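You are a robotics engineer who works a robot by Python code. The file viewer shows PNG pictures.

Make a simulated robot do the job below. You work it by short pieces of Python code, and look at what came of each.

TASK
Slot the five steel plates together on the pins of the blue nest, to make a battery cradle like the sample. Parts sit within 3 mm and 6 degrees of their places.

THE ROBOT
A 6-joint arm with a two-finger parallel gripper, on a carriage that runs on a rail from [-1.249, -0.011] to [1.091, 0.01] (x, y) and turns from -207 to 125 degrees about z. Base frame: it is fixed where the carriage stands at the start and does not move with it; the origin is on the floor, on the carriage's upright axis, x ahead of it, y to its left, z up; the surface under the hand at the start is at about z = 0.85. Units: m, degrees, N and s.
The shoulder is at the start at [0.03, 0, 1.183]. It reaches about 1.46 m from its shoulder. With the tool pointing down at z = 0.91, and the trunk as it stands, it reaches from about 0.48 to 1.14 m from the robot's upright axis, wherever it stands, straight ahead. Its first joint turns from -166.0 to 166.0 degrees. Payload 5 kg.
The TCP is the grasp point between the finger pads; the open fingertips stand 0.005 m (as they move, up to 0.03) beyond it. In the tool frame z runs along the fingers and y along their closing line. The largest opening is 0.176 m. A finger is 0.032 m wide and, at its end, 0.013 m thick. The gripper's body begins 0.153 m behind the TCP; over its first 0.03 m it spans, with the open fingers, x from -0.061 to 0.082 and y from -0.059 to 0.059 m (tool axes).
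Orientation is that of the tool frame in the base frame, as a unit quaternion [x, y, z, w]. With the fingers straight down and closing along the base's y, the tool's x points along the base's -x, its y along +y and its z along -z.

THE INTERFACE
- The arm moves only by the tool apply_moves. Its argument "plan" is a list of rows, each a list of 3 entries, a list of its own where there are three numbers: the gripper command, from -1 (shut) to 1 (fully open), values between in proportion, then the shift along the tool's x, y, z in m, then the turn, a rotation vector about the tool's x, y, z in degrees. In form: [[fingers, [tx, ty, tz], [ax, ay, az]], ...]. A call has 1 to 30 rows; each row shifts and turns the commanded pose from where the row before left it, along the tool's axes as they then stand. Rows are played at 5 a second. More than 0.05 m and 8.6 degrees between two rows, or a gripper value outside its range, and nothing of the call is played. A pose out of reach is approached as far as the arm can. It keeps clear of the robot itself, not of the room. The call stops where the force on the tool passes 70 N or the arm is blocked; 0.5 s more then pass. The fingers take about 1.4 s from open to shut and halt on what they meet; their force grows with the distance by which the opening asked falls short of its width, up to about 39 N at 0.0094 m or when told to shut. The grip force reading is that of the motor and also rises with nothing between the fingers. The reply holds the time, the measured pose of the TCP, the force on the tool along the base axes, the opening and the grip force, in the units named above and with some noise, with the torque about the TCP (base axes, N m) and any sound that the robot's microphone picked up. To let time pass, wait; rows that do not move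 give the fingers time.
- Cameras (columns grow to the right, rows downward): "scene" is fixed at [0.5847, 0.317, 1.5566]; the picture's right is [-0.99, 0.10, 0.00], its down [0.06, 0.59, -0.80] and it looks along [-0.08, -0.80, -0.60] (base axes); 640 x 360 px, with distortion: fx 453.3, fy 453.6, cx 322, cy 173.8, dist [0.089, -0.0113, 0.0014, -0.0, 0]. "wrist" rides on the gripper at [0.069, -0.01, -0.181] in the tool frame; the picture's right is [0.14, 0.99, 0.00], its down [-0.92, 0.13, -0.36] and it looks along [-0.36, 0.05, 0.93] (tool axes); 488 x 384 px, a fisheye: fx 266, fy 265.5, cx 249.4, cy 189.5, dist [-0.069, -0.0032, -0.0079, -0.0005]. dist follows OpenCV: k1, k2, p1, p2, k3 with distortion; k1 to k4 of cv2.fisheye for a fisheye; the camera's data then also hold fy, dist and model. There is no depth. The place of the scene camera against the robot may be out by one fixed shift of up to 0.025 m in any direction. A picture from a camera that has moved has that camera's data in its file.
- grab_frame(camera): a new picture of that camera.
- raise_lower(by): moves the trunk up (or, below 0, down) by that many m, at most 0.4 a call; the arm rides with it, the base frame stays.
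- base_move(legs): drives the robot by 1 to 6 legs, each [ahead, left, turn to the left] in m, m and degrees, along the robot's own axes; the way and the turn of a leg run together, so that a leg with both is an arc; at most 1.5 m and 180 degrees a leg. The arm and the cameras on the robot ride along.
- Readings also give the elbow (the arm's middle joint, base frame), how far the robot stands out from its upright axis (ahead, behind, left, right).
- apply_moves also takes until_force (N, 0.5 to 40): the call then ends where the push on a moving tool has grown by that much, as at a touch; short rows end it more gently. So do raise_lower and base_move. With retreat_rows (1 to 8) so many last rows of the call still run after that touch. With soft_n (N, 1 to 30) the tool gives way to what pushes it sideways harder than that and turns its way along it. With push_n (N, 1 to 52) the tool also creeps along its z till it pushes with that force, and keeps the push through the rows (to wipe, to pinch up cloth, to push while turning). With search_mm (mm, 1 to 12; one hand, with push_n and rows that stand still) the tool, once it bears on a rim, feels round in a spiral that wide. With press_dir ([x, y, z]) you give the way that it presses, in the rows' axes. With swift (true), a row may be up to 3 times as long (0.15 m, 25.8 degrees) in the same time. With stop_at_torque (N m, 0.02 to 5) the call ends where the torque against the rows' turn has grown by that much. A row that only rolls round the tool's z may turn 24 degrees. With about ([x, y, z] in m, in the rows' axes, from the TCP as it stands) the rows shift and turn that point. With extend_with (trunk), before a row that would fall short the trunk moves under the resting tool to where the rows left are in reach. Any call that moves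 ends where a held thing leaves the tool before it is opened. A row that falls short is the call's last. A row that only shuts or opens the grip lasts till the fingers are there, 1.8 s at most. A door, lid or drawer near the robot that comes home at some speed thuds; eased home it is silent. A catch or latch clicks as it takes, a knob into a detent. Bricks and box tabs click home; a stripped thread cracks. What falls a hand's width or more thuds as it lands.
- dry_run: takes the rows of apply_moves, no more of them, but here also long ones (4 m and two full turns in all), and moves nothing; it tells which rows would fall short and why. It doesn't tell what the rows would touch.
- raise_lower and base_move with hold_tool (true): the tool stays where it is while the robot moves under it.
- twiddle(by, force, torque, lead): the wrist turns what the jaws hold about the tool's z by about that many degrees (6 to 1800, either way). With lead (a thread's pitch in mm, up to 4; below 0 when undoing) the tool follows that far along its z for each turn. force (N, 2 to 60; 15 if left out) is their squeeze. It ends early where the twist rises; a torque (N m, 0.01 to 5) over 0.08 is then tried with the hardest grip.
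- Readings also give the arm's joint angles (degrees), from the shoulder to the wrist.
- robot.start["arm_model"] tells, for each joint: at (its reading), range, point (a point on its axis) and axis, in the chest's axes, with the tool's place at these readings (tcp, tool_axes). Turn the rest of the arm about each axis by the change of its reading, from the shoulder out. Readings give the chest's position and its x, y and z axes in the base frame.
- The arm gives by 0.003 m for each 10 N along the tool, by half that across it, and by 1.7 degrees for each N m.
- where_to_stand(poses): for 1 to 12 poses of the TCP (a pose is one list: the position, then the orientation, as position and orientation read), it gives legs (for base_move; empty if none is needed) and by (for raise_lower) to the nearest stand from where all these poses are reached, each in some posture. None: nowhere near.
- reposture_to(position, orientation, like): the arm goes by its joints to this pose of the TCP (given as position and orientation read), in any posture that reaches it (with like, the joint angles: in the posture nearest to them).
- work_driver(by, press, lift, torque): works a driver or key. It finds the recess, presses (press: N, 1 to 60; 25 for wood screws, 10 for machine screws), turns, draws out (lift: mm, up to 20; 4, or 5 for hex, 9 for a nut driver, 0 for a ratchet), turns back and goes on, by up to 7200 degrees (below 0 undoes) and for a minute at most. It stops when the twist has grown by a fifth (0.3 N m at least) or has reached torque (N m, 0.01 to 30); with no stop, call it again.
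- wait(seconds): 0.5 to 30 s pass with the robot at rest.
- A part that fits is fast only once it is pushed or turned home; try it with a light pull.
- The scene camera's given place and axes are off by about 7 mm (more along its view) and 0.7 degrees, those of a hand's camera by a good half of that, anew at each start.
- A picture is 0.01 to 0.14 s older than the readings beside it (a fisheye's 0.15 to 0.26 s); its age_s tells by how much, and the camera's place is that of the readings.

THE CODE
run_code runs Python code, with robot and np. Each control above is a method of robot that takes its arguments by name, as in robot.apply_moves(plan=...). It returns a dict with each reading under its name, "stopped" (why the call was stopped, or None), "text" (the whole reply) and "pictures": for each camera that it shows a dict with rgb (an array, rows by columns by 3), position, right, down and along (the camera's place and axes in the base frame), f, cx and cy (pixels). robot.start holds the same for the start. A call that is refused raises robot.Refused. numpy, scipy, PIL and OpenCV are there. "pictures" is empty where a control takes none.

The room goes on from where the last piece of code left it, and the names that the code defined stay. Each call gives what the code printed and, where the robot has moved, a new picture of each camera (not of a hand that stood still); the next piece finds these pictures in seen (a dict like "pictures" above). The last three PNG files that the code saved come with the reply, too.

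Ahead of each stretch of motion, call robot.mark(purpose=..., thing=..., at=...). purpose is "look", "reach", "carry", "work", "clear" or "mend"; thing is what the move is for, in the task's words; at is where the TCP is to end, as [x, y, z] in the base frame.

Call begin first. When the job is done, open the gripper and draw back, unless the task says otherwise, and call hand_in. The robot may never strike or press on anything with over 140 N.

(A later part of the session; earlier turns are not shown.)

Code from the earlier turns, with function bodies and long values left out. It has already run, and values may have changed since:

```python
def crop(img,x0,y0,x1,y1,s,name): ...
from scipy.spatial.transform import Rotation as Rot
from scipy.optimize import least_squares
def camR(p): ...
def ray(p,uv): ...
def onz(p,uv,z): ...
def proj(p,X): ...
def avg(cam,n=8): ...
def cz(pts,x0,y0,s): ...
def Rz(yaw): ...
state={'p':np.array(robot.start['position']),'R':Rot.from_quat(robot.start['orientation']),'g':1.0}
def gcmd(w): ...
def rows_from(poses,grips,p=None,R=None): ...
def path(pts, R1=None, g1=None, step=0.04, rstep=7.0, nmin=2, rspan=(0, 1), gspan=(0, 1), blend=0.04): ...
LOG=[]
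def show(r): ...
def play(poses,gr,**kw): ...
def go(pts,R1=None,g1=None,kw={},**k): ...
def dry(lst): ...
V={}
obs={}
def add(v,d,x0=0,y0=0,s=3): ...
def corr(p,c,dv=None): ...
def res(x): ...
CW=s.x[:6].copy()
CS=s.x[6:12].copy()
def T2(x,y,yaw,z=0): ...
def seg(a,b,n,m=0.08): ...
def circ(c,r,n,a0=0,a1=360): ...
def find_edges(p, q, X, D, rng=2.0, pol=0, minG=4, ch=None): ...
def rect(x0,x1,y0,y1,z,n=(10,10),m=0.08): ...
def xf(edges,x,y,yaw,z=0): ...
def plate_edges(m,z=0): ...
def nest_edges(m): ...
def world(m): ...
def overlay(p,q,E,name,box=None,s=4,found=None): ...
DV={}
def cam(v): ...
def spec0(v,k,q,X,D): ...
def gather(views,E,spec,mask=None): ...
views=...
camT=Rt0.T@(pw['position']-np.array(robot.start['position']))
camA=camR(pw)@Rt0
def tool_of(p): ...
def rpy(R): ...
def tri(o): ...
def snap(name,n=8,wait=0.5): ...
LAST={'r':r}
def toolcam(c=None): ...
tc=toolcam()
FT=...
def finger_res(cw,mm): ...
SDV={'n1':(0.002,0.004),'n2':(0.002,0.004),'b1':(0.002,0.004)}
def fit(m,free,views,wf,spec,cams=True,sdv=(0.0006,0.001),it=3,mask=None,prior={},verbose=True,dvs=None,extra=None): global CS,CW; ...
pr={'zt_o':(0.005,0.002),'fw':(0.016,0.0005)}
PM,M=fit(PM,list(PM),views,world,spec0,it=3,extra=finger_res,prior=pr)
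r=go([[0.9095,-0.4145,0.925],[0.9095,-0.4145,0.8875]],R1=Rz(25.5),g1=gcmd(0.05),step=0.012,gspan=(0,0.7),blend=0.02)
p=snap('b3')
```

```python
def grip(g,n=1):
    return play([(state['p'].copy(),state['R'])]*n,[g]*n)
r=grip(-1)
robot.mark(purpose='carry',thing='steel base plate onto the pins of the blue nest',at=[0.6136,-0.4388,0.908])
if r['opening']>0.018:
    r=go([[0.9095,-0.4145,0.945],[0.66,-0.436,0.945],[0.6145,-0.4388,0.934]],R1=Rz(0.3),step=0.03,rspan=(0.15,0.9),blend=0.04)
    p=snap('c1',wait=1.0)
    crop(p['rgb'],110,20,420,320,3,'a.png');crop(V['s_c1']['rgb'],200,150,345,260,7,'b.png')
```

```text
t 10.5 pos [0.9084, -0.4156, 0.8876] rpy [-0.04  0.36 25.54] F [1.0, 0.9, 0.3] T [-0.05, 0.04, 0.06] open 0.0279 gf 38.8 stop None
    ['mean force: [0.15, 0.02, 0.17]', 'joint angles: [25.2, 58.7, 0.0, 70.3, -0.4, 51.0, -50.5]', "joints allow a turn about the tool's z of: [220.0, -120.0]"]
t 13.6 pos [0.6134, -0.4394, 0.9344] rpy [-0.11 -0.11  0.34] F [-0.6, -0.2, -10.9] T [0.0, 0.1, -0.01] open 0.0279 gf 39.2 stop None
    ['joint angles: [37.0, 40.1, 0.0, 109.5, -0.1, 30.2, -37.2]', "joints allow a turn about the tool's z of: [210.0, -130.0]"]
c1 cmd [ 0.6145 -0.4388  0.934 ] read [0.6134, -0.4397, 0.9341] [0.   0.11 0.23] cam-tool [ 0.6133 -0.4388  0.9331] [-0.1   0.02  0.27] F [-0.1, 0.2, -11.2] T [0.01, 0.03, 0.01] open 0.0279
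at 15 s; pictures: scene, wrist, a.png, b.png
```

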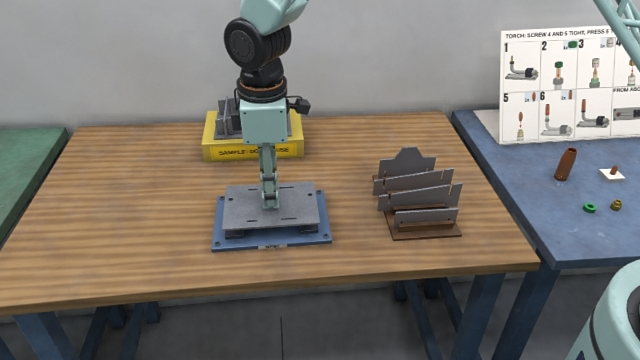

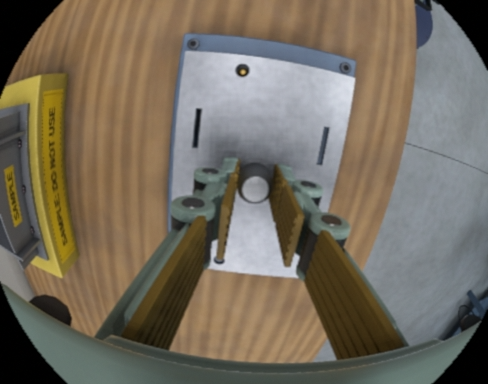

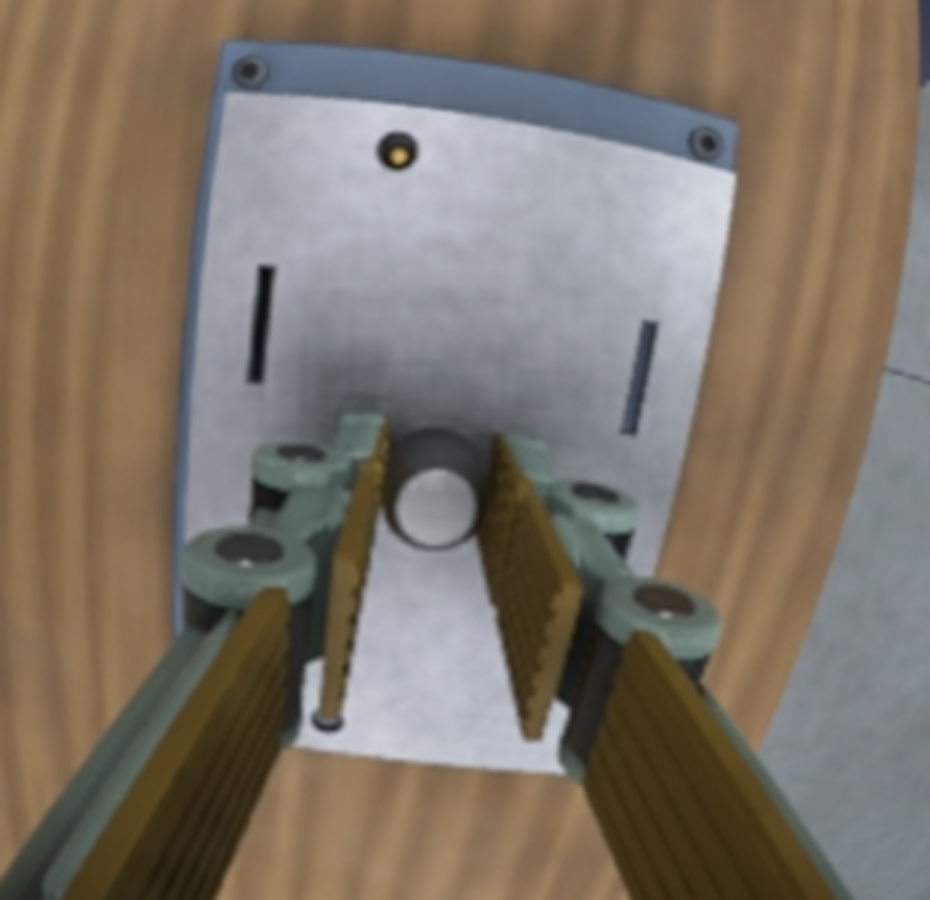

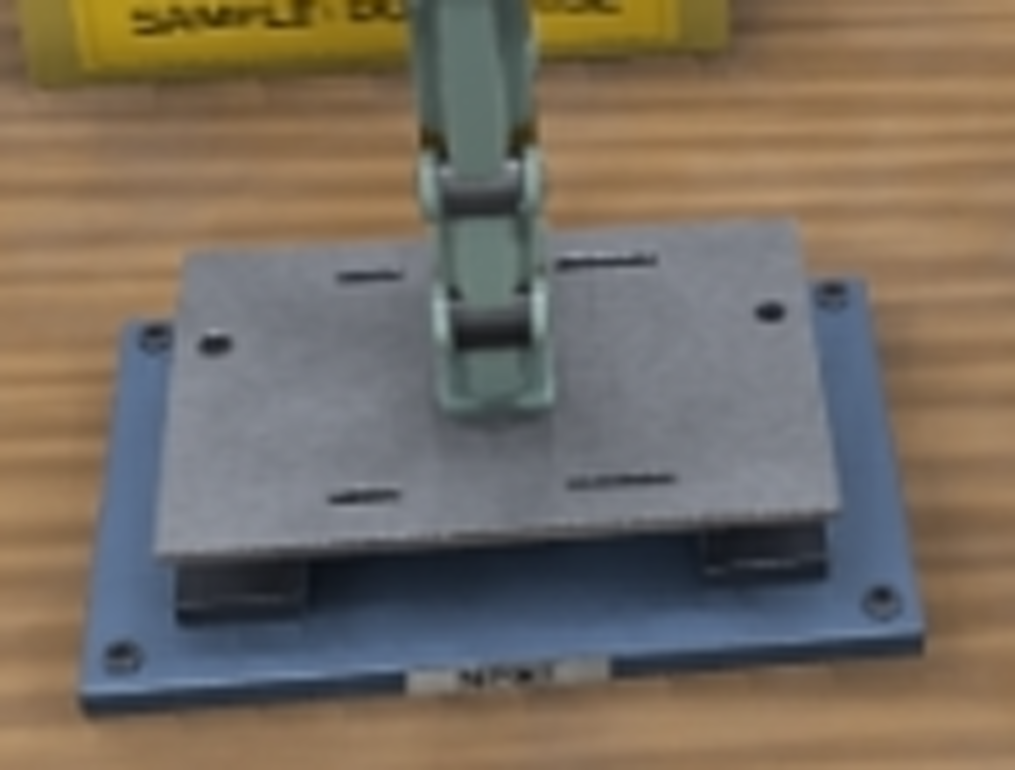

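```python
def xf6(E,x,y,z,rx,ry,yaw):
    R=Rot.from_euler('xyz',[rx,ry,yaw],degrees=True).as_matrix();t=np.array([x,y,z]);return {k:(X@R.T+t,D@R.T) for k,(X,D) in E.items()}
def world2(m):
    E=xf6(plate_edges(m),m['px'],m['py'],m['pz'],m['prx'],m['pry'],m['pyaw'])
    N=nest_edges(m);E.update(dict(zip(N,xf(N.values(),m['nx'],m['ny'],m['nyaw']))));return E
m=dict(PM,px=0.6135,py=-0.4385,pz=0.8985,pyaw=0.4,prx=0,pry=0)
def mask1(v,k,u):
    if v.startswith('s_'): return ~((u[:,0]>258)&(u[:,0]<282)&(u[:,1]<212))&~(k.startswith('no')&(u[:,1]<205)&(u[:,0]>222)&(u[:,0]<318))
    return (u[:,1]<185)|((u[:,1]>265)&(u[:,0]>215)&(u[:,0]<293))
def spec1(v,k,q,X,D):
    sp=spec0(v,k,q,X,D)
    if v.startswith('s_') and k[0] in 'hs': return None
    if sp and k.startswith('po'): sp['ch']=(0.5,0.5,0) if not(k=='po1' or (v.startswith('s_') and k=='po0')) else (0,0.3,0.7)
    if sp and k.startswith('no') and v=='c1': sp.update(ch=(-0.7,0,0.7),rng=1.5)
    return sp
m2,M=fit(m,['px','py','pz','prx','pry','pyaw'],{'c1':['po','h1','sm0','sp0','no0','no3'],'s_c1':['po']},world2,spec1,cams=False,mask=mask1,it=4)
overlay(V['c1'],cam('c1'),world2(m2),'a.png',(150,20,380,290),4,found=np.concatenate([a[3] for a in M if a[0]=='c1']))
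# pin tip through the hole
im=V['c1']['img'];sub=(im[66:78,237:249,0]-im[66:78,237:249,2]).clip(0);sub=(sub-sub.max()*.4).clip(0);yy,xx=np.mgrid[66:78,237:249]
u=np.array([(sub*xx).sum(),(sub*yy).sum()])/sub.sum();print(u,onz(cam('c1'),u,0.884))
print('holes',T2(m2['px'],m2['py'],m2['pyaw'])([[-0.0871,-0.022,0],[0.0871,-0.022,0]]),'pins',T2(PM['nx'],PM['ny'],PM['nyaw'])([[-0.0871,-0.022,0],[0.0871,-0.022,0]]))
```

```text
px=0.6137(0.0001) py=-0.4380(0.0001) pz=0.8995(0.0002) prx=-0.1532(0.1070) pry=-0.4312(0.0861) pyaw=0.4037(0.0615)
c1 n 127 rms px 0.20 [-0.0011  0.0008  0.0008  0.0007 -0.002  -0.0002] {'sm0_3': 0.35}
s_c1 n 73 rms px 0.46 None {}
[242.5493  71.6344] [[ 0.527  -0.4607  0.884 ]]
holes [[ 0.5268 -0.4606  0.    ]
 [ 0.701  -0.4594  0.    ]] pins [[ 0.5267 -0.4615  0.    ]
 [ 0.7009 -0.46    0.    ]]
at 15 s; pictures: a.png
```

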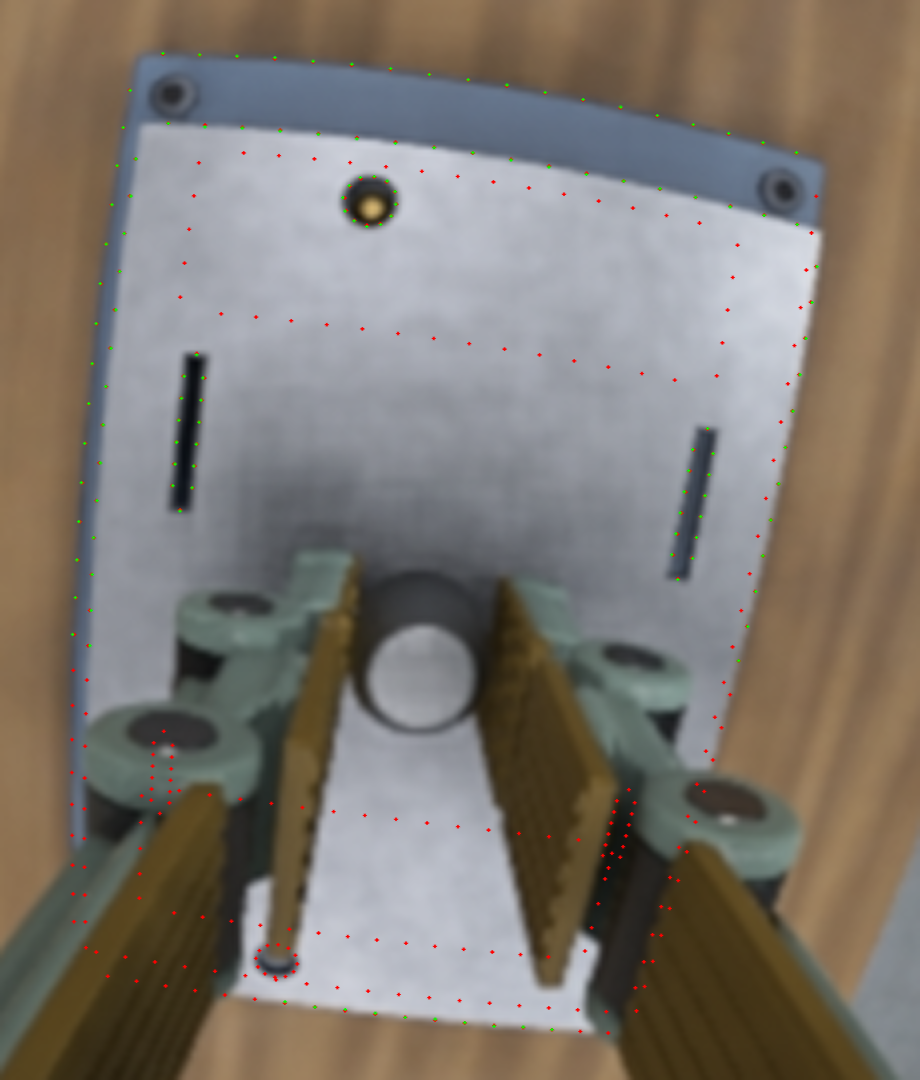

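```python
p0=state['p'].copy()
r=go([p0+[0,-0.0004,-0.01],p0+[0,-0.0004,-0.032]],R1=Rz(0.4),step=0.004,rspan=(0,0.4),kw=dict(until_force=10))
p=snap('c2')
crop(p['rgb'],110,20,420,320,3,'a.png');crop(V['s_c2']['rgb'],200,150,345,260,7,'b.png')
```

```text
t 17.0 pos [0.6138, -0.4409, 0.9102] rpy [-0.11  0.11  0.23] F [-1.2, 0.6, -7.7] T [0.04, 0.07, 0.1] open 0.0279 gf 38.4 stop stopped in row 10: the force on the tool changed by as much as was asked; the commanded pose now lies on the row's line, as far along as the tool got
    ['joint angles: [36.9, 42.0, 0.0, 109.6, -0.2, 28.3, -37.1]', "joints allow a turn about the tool's z of: [210.0, -130.0]", "stopped in row 10: the force on the tool changed by as much as was asked; the commanded pose now lies on the row's line, as far along as the tool got"]
c2 cmd [ 0.6138 -0.4409  0.9102] read [0.6138, -0.4409, 0.9102] [-0.11  0.11  0.23] cam-tool [ 0.6145 -0.4389  0.909 ] [-0.24  0.02  0.26] F [0.3, 0.5, -10.9] T [0.13, -0.12, 0.06] open 0.0279
at 18 s; pictures: scene, wrist, a.png, b.png
```

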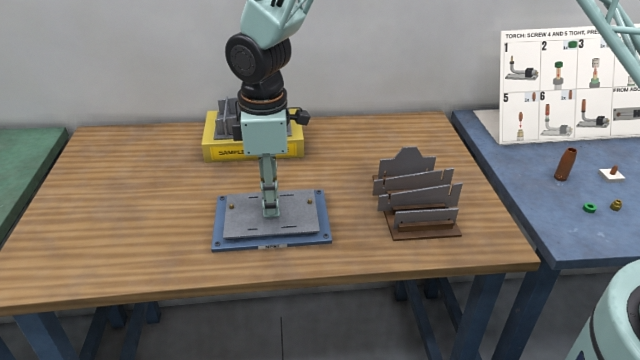

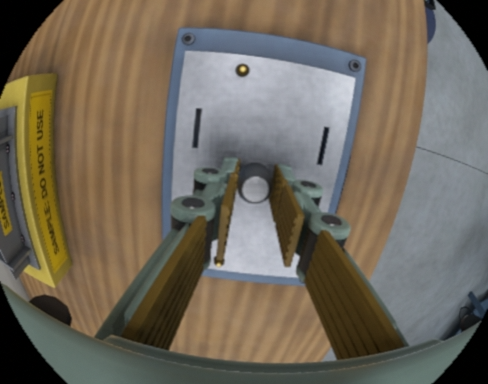

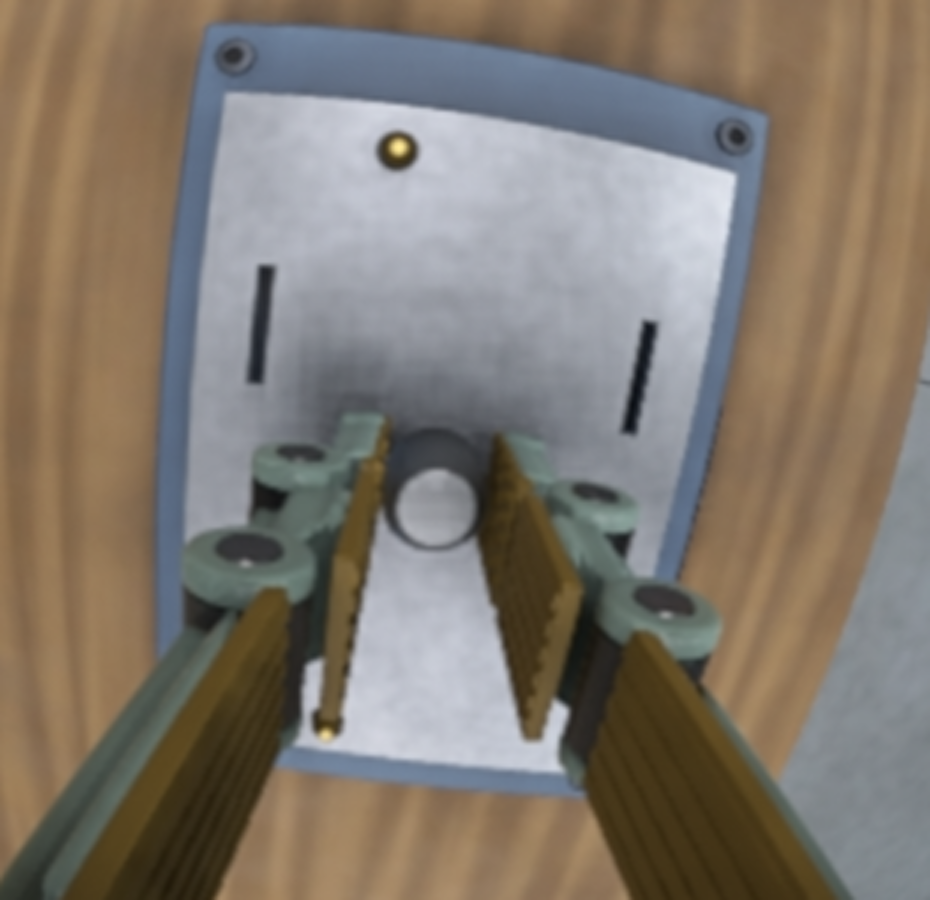

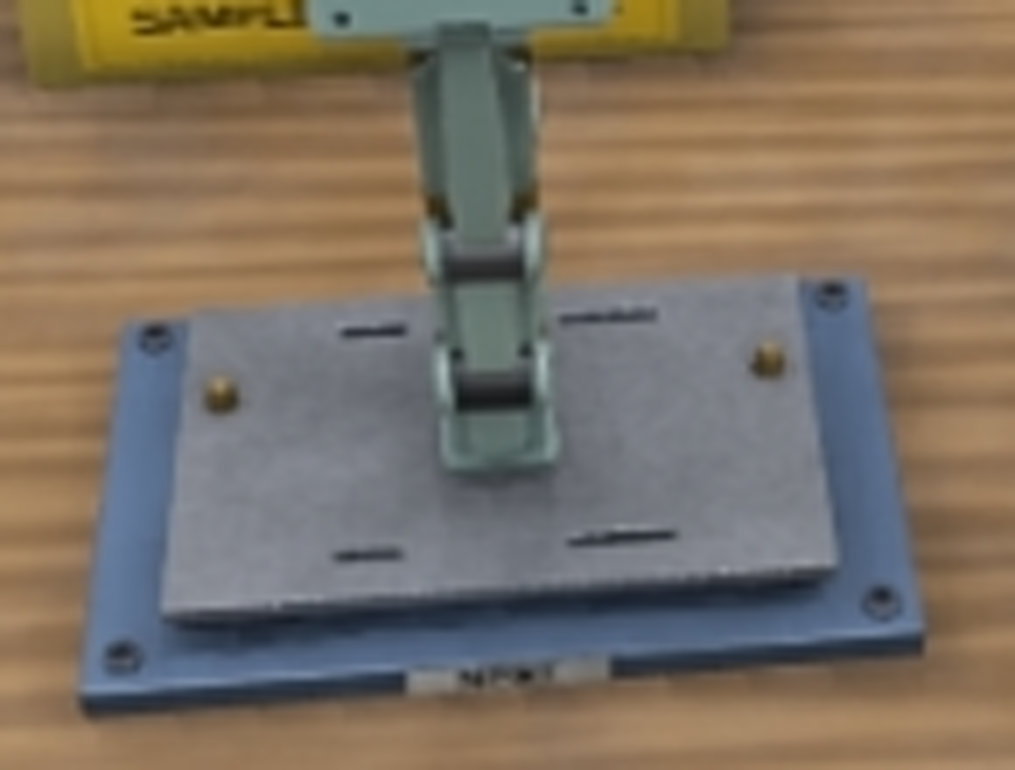

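```python
p0=state['p'].copy()
r=go([p0+[0,0,-0.0045]],step=0.003)
p=snap('c3')
q=cam('s_0');qw=cam('w0')
# rack plate top corners: scene crop (355,135,x8) and wrist crop (240,170,x6)
P={'tall_top-x':((493,95),(333,264)),'tall_top+x':((386,98),(314,372)),'tall_sh-x':((645,176),None),'tall_sh+x':((204,200),(236,662)),
   's1-x':((792,267),(553,212)),'s1+x':((155,366),(379,688)),'s2-x':((860,387),(734,232)),'s2+x':((194,489),(534,690)),'low+x':((328,622),(699,636))}
P['tall_top-x']=((493,95),(307,500));P['tall_top+x']=((386,98),(284,600));P['tall_sh-x']=((645,176),(333,264))
for k,(a,b) in P.items(): print(k,tri({'s_0':cz([a],355,135,8)[0],'w0':cz([b],240,170,6)[0]}))
```

```text
t 18.3 pos [0.6138, -0.4409, 0.9102] rpy [0.   0.   0.34] F [-1.3, -0.8, 1.9] T [-0.03, 0.12, -0.04] open 0.0279 gf 38.4 stop None
    ['joint angles: [36.9, 42.0, 0.0, 109.6, -0.2, 28.4, -37.2]', "joints allow a turn about the tool's z of: [210.0, -130.0]"]
c3 cmd [ 0.6138 -0.4409  0.9057] read [0.6138, -0.4409, 0.9102] [0.   0.   0.34] cam-tool [ 0.6145 -0.4389  0.9091] [-0.22 -0.01  0.31] F [0.2, 0.3, 2.4] T [0.08, -0.08, 0.11] open 0.0279
tall_top-x (array([ 0.2699, -0.5471,  0.9566]), {'s_0': array([-0.84, -0.57]), 'w0': array([ 0.08, -0.11])})
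tall_top+x (array([ 0.3021, -0.5462,  0.958 ]), {'s_0': array([-0.78, -0.6 ]), 'w0': array([ 0.07, -0.1 ])})
tall_sh-x (array([ 0.218 , -0.5469,  0.9234]), {'s_0': array([-0.47, -0.25]), 'w0': array([ 0.04, -0.06])})
tall_sh+x (array([ 0.353 , -0.5456,  0.9247]), {'s_0': array([-0.75, -0.63]), 'w0': array([ 0.06, -0.09])})
s1-x (array([ 0.1934, -0.4929,  0.9289]), {'s_0': array([-0.97, -0.38]), 'w0': array([ 0.08, -0.11])})
s1+x (array([ 0.3761, -0.4909,  0.906 ]), {'s_0': array([-0.51, -0.4 ]), 'w0': array([ 0.03, -0.06])})
s2-x (array([ 0.1926, -0.4377,  0.929 ]), {'s_0': array([-0.85, -0.28]), 'w0': array([ 0.06, -0.09])})
s2+x (array([ 0.375 , -0.4358,  0.9058]), {'s_0': array([-0.14, -0.11]), 'w0': array([-0.  , -0.02])})
low+x (array([ 0.3503, -0.3807,  0.9051]), {'s_0': array([-0.24, -0.15]), 'w0': array([ 0.01, -0.03])})
at 19 s; pictures: scene, wrist
```

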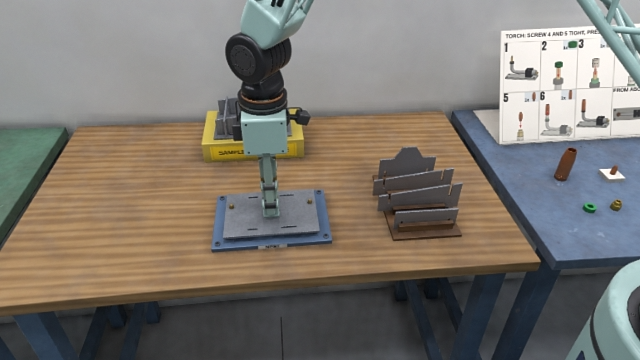

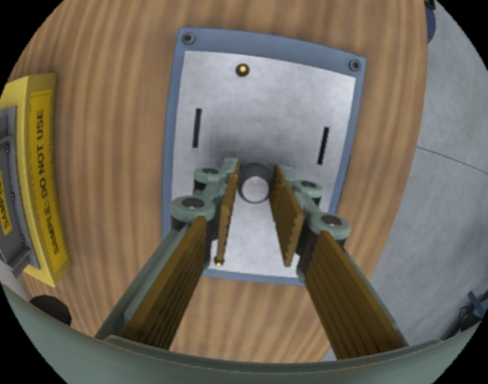

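```python
state['p']=np.array([0.6145,-0.4392,0.9057]);state['R']=Rz(0.4)
def play(poses,gr,**kw):
    p_prev=state['p'].copy()
    r=robot.apply_moves(plan=rows_from(poses,gr),**kw);LOG.append(r);LAST['r']=r
    state['g']=gr[-1]
    if r['stopped'] and "row's line" in r['stopped']:
        import re
        i=int(re.search(r'row (\d+)',r['stopped']).group(1))-1
        P=[p_prev]+[q for q,_ in poses];a,b=P[i],P[i+1];d=(b-a)/max(np.linalg.norm(b-a),1e-9)
        state['p']=a+d*((np.array(r['position'])-a)@d);state['R']=poses[i][1];state['g']=gr[i]
    elif r['stopped'] or any(k in kw for k in('push_n','soft_n')):
        state['p']=np.array(r['position']);state['R']=Rot.from_quat(r['orientation'])
    else: state['p'],state['R']=poses[-1]
    show(r);return r
robot.mark(purpose='clear',thing='steel base plate',at=[0.6145,-0.4392,0.95])
p0=state['p'].copy()
r=play([(p0+[0,0,0.002],state['R']),(p0+[0,0,0.004],state['R'])],[gcmd(0.045)]*2)
robot.mark(purpose='reach',thing='first steel side plate',at=[0.278,-0.492,0.921])
r=go([[0.6145,-0.4392,0.965],[0.42,-0.475,1.0],[0.278,-0.492,0.99]],R1=Rz(0.6),g1=gcmd(0.026),step=0.04,gspan=(0.4,1),blend=0.04)
p=snap('r1',wait=1.0)
crop(p['rgb'],110,20,420,320,4,'a.png');crop(V['s_r1']['rgb'],200,150,345,260,7,'b.png')
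```

```text
t 19.5 pos [0.6152, -0.4405, 0.9097] rpy [0.   0.   0.34] F [0.9, 0.2, 1.0] T [-0.03, 0.03, 0.01] open 0.0454 gf 0.1 stop None
    ['joint angles: [37.0, 42.1, 0.0, 109.6, -0.1, 28.2, -37.2]', "joints allow a turn about the tool's z of: [210.0, -130.0]"]
t 22.7 pos [0.2772, -0.4938, 0.9904] rpy [-0.12 -0.23  0.46] F [-0.5, 0.0, -0.1] T [0.06, 0.01, -0.01] open 0.026 gf 0.0 stop None
    ['joint angles: [63.4, 26.8, 0.0, 131.1, 0.3, 21.9, -64.2]', "joints allow a turn about the tool's z of: [230.0, -110.0]"]
r1 cmd [ 0.278 -0.492  0.99 ] read [0.2772, -0.4937, 0.9905] [-0.12 -0.11  0.46] cam-tool [ 0.2781 -0.4934  0.9892] [-0.05 -0.12  0.5 ] F [0.2, -0.2, 0.5] T [0.0, -0.03, 0.02] open 0.026
at 24 s; pictures: scene, wrist, a.png, b.png
```

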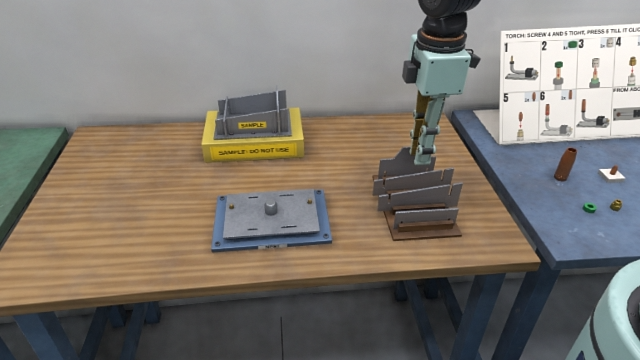

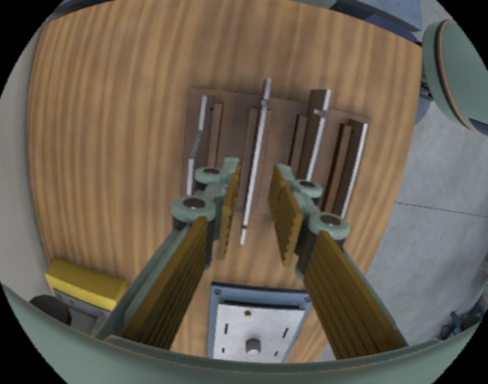

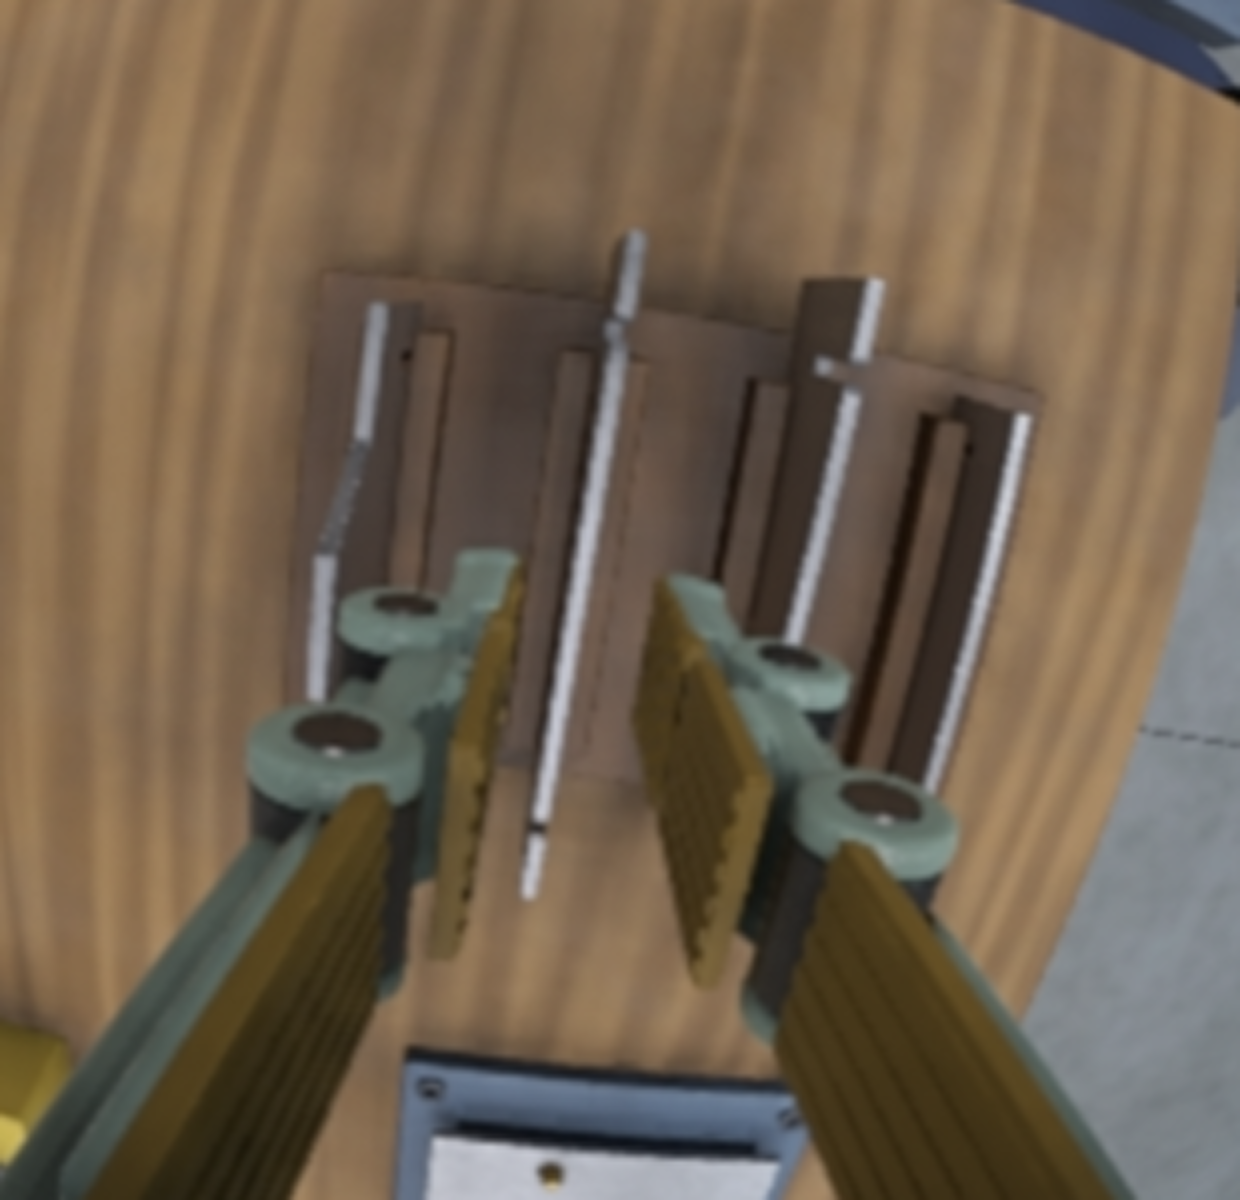

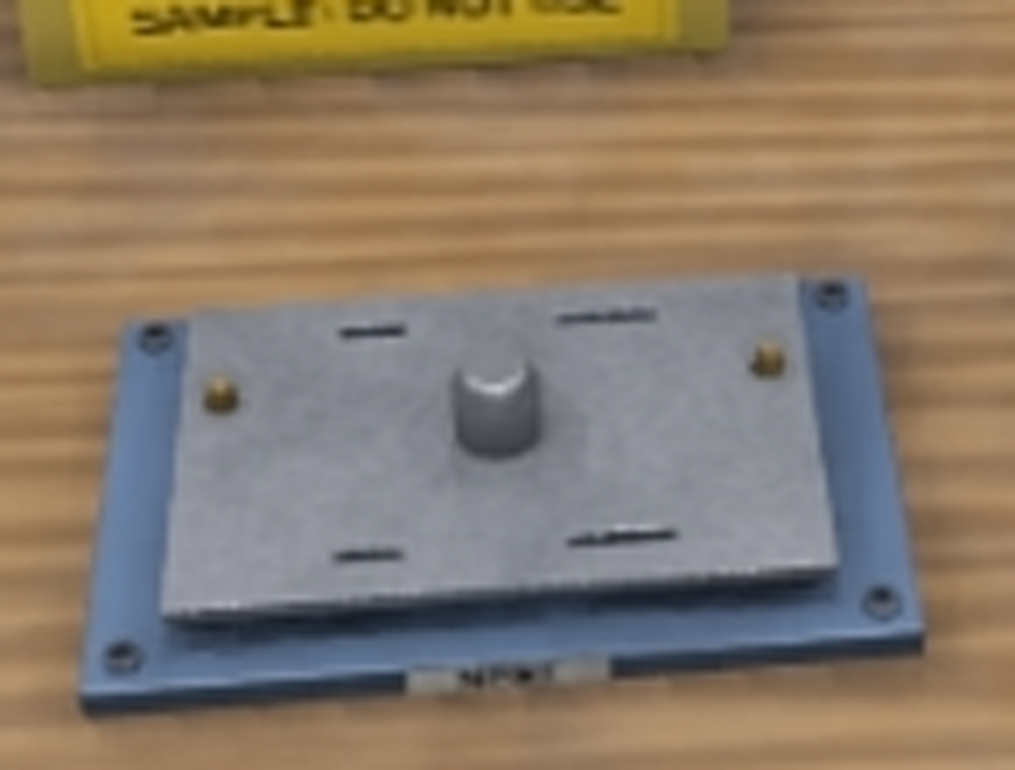

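```python
def line(a,b,n,m=0.05): return seg(a,b,n,m)
def side_edges(m):
    L,t=m['SL']/2,m['t']/2;z=lambda x:m['h0']+m['hk']*x;E={}
    n1,n2,w=m['n1'],m['n2'],m['nw']/2
    for j,(a,b,n) in enumerate(((-L,n1-w,4),(n1+w,n2-w,26),(n2+w,L,4))):
        E['ta%d'%j]=line((a,-t,z(a)),(b,-t,z(b)),n,0.2 if n<5 else 0.03)
        E['tb%d'%j]=line((b,t,z(b)),(a,t,z(a)),n,0.2 if n<5 else 0.03)
        E['te%d0'%j]=(np.array([[a,0,z(a)]]),np.array([[0,-1.,0]]));E['te%d1'%j]=(np.array([[b,0,z(b)]]),np.array([[0,1.,0]]))
    return E
def pre(E,s): return {s+k:v for k,v in E.items()}
SM=dict(SL=0.183,t=0.004,h0=0.0525,hk=-0.126,n1=-0.069,n2=0.069,nw=0.005,ax=0.2847,ay=-0.4919,ayaw=0.6,bx=0.2838,by=-0.4368,byaw=0.6,sz=0.865,arx=0,brx=0)
def world3(m):
    E=side_edges(m);W=pre(xf6(E,m['ax'],m['ay'],m['sz'],m['arx'],0,m['ayaw']),'A');W.update(pre(xf6(E,m['bx'],m['by'],m['sz'],m['brx'],0,m['byaw']),'B'));return W
def spec3(v,k,q,X,D): return dict(pol=-1,ch=(0,0,1),minG=10,rng=2)
def mask3(v,k,u):
    if v=='r1' and k[0]=='B': return u[:,1]<176
    if v=='w0' and k[0]=='B': return u[:,1]>226
    return np.ones(len(u),bool)
SM,M=fit(SM,['SL','t','hk','n1','n2','nw','ax','ay','ayaw','bx','by','byaw','sz'],{'r1':['A','B'],'w0':['Ata','Atb','Bta','Btb','Ate00','Ate21','Bte21'],'s_0':['Ata1','Bta1']},world3,spec3,cams=False,mask=mask3,sdv=None,it=4)
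overlay(V['r1'],cam('r1'),world3(SM),'a.png',(200,65,350,255),6,found=np.concatenate([a[3] for a in M if a[0]=='r1']))
overlay(V['s_0'],cam('s_0'),world3(SM),'b.png',(355,135,480,250),8,found=np.concatenate([a[3] for a in M if a[0]=='s_0']))
```

```text
SL=0.1840(0.0005) t=0.0043(0.0001) hk=-0.1363(0.0026) n1=-0.0743(0.3041) n2=0.0618(0.3041) nw=-0.0042(0.6082) ax=0.2854(0.0003) ay=-0.4926(0.0001) ayaw=0.4606(0.0434) bx=0.2850(0.0003) by=-0.4374(0.0001) byaw=1.0044(0.0814) sz=0.8653(0.0001)
r1 n 103 rms px 0.28 None {'Atb0': 0.31, 'Ate21': 0.32}
w0 n 124 rms px 0.54 [-0.0001  0.0005  0.0005  0.001  -0.0004  0.0001] {'Atb0': -0.58, 'Atb1': -0.74, 'Atb2': -0.88, 'Ate21': -0.45, 'Btb1': -0.75, 'Btb2': -0.63}
s_0 n 51 rms px 0.39 None {}
at 24 s; pictures: a.png, b.png
```

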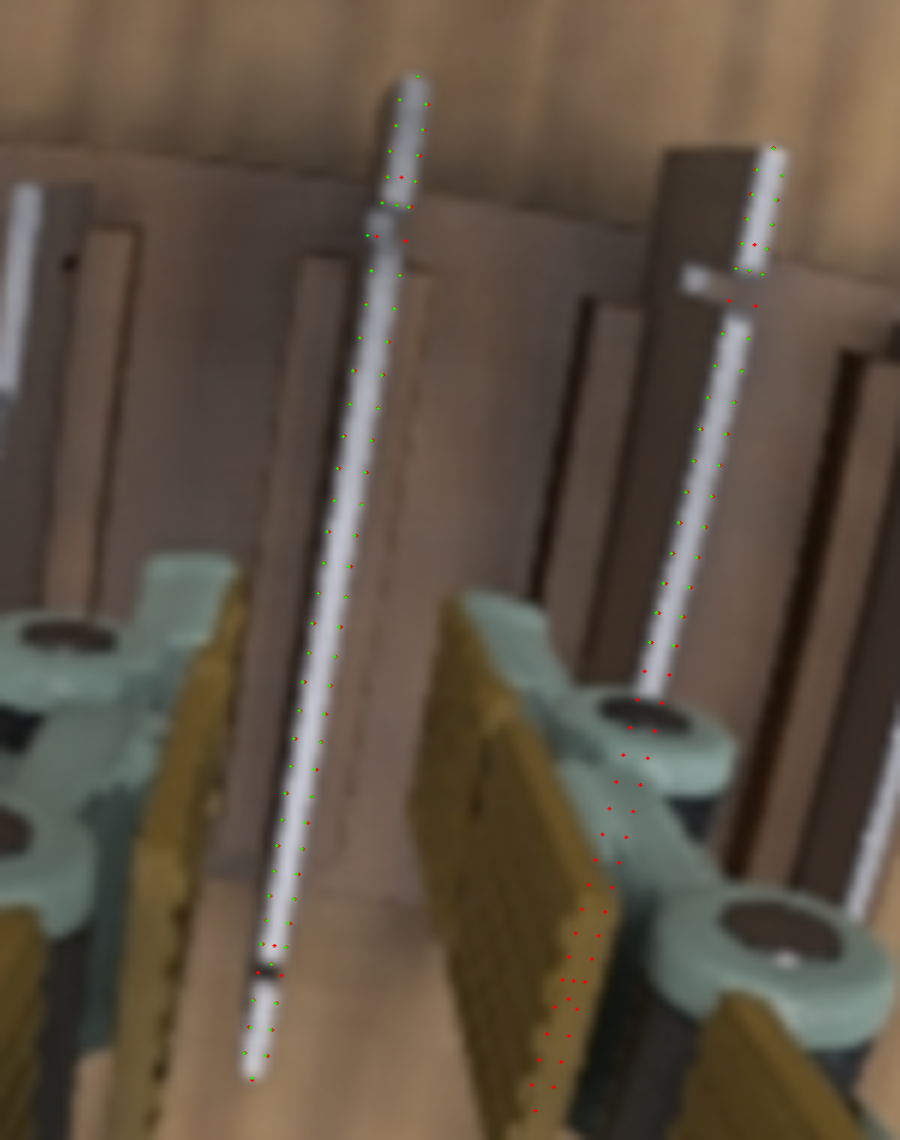

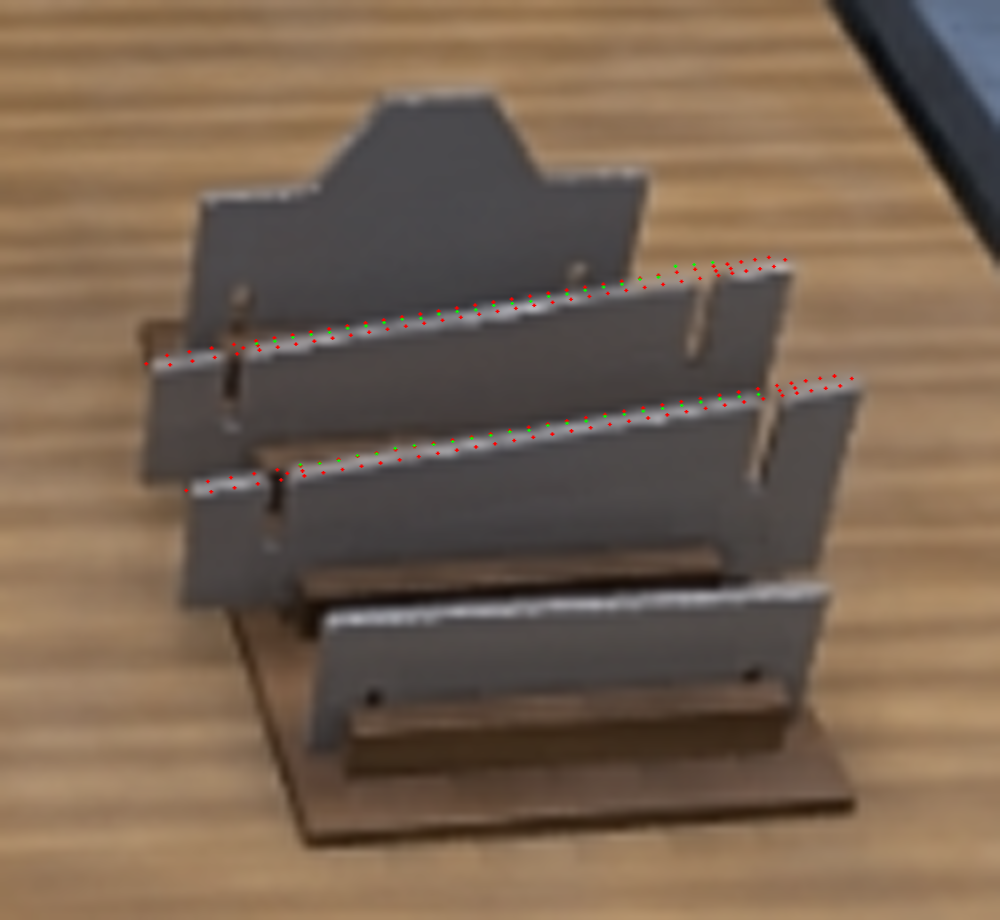

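```python
r=go([[0.2784,-0.4914,0.921]],R1=Rz(0.55),g1=gcmd(0.02),step=0.02)
p=snap('r2')
r=grip(-1)
p=snap('r3')
crop(V['r2']['rgb'],160,20,360,320,4,'a.png');crop(p['rgb'],160,20,360,320,4,'b.png');crop(V['s_r3']['rgb'],355,115,480,250,7,'c.png')
```

```text
t 25.1 pos [0.2778, -0.4921, 0.9204] rpy [ 0.11 -0.    0.57] F [0.1, 0.9, 0.3] T [-0.07, -0.04, -0.01] open 0.0211 gf 0.1 stop None
    ['joint angles: [63.4, 33.6, 0.0, 132.7, 0.4, 13.9, -64.3]', "joints allow a turn about the tool's z of: [230.0, -110.0]"]
r2 cmd [ 0.2784 -0.4914  0.921 ] read [0.2777, -0.4922, 0.9204] [-0.   -0.11  0.57] cam-tool [ 0.2774 -0.4918  0.9202] [ 0.08 -0.09  0.45] F [-0.9, 0.5, 0.0] T [-0.03, 0.03, -0.02] open 0.0211
t 26.3 pos [0.2777, -0.4923, 0.9203] rpy [-0.   -0.11  0.57] F [-1.5, -0.6, 0.7] T [0.01, -0.01, 0.05] open 0.0039 gf 35.4 stop None
    ['mean force: [0.33, -0.46, -0.24]', 'joint angles: [63.4, 33.5, 0.0, 132.8, 0.5, 13.7, -64.4]', "joints allow a turn about the tool's z of: [230.0, -110.0]"]
r3 cmd [ 0.2784 -0.4914  0.921 ] read [0.2777, -0.4923, 0.9203] [-0.   -0.11  0.57] cam-tool [ 0.2774 -0.4918  0.9201] [ 0.07 -0.09  0.44] F [0.0, -0.4, 0.0] T [-0.04, -0.02, -0.01] open 0.0039
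at 27 s; pictures: scene, wrist, a.png, b.png, c.png
```

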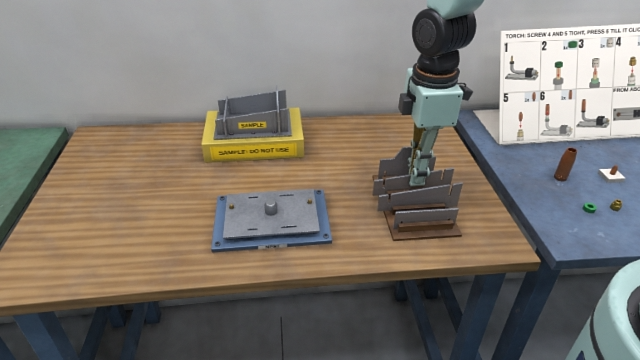

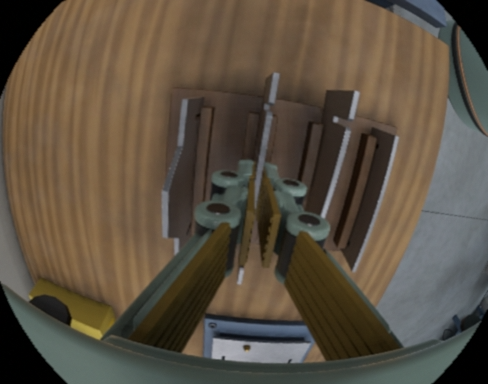

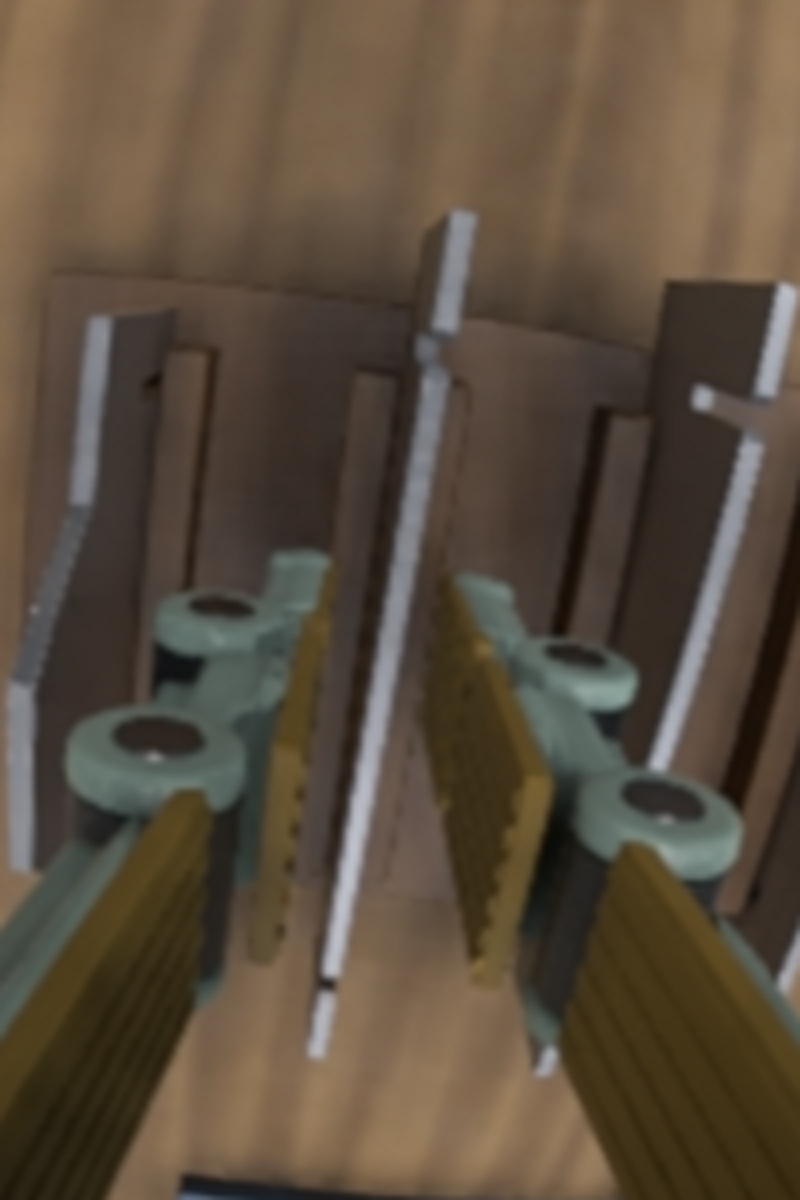

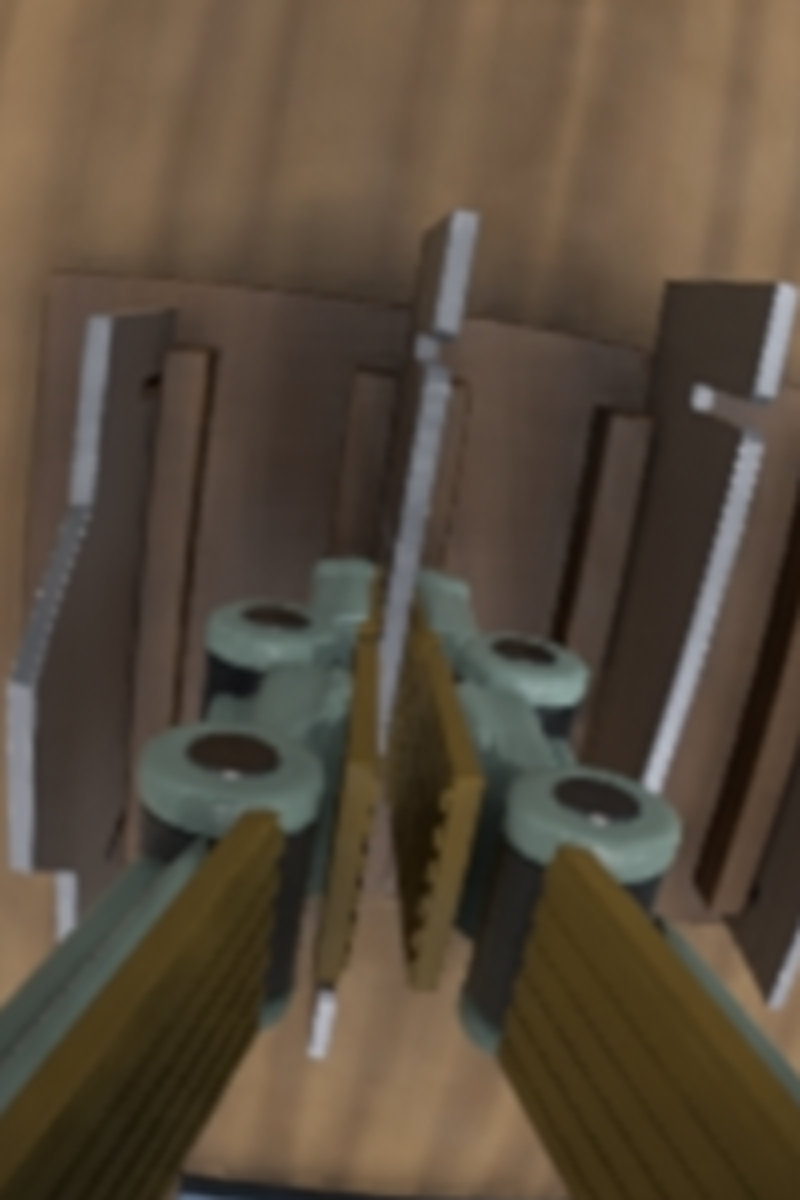

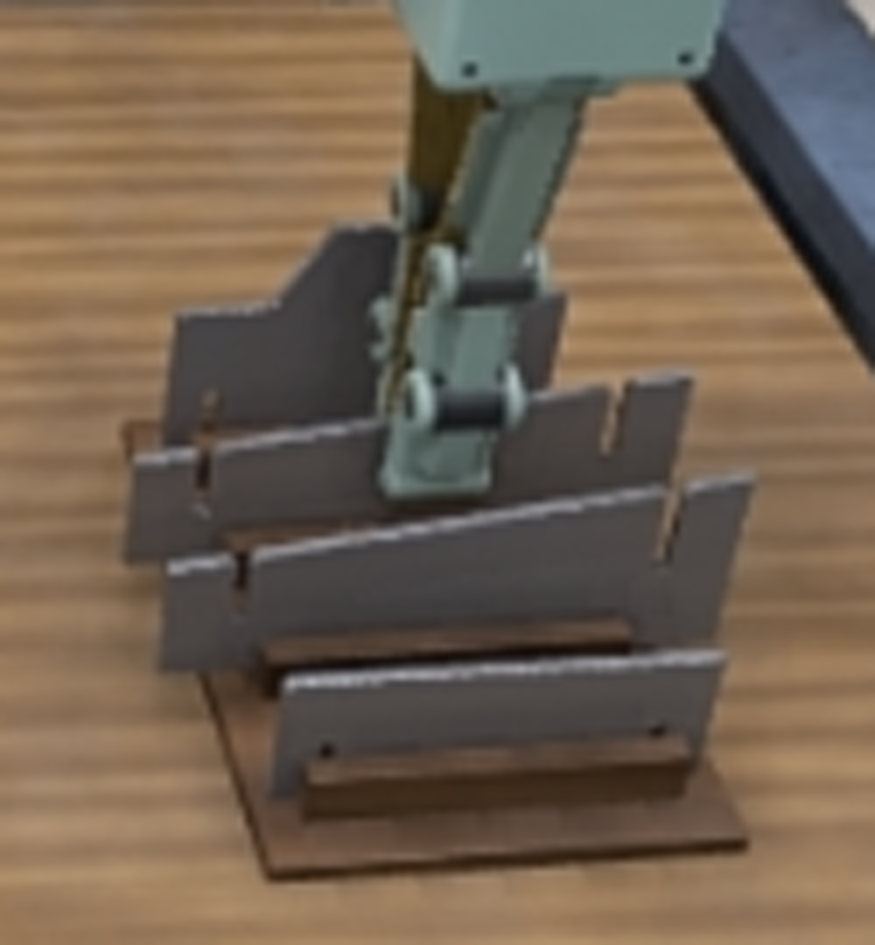

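```python
robot.mark(purpose='carry',thing='first steel side plate into the far slots of the base plate',at=[0.606,-0.4905,0.932])
r=go([[0.2784,-0.4914,0.978],[0.56,-0.4905,0.978],[0.6065,-0.4902,0.957]],R1=Rz(0.5),step=0.028,blend=0.025)
p=snap('d1',wait=1.0)
crop(p['rgb'],170,30,400,300,4,'a.png');crop(V['s_d1']['rgb'],210,145,335,255,9,'b.png')
```

```text
t 30.3 pos [0.6057, -0.4918, 0.9573] rpy [0.   0.   0.57] F [0.0, -0.2, -3.8] T [-0.03, -0.03, -0.02] open 0.0039 gf 35.6 stop None
    ['joint angles: [40.5, 40.1, 0.0, 105.2, 0.2, 34.8, -41.2]', "joints allow a turn about the tool's z of: [210.0, -130.0]"]
d1 cmd [ 0.6065 -0.4902  0.957 ] read [0.6055, -0.4918, 0.9576] [-0.   -0.11  0.57] cam-tool [ 0.6059 -0.4907  0.9559] [ 0.1  -0.16  0.42] F [-0.1, -0.4, -3.3] T [0.01, -0.01, -0.03] open 0.0039
at 31 s; pictures: scene, wrist, a.png, b.png
```

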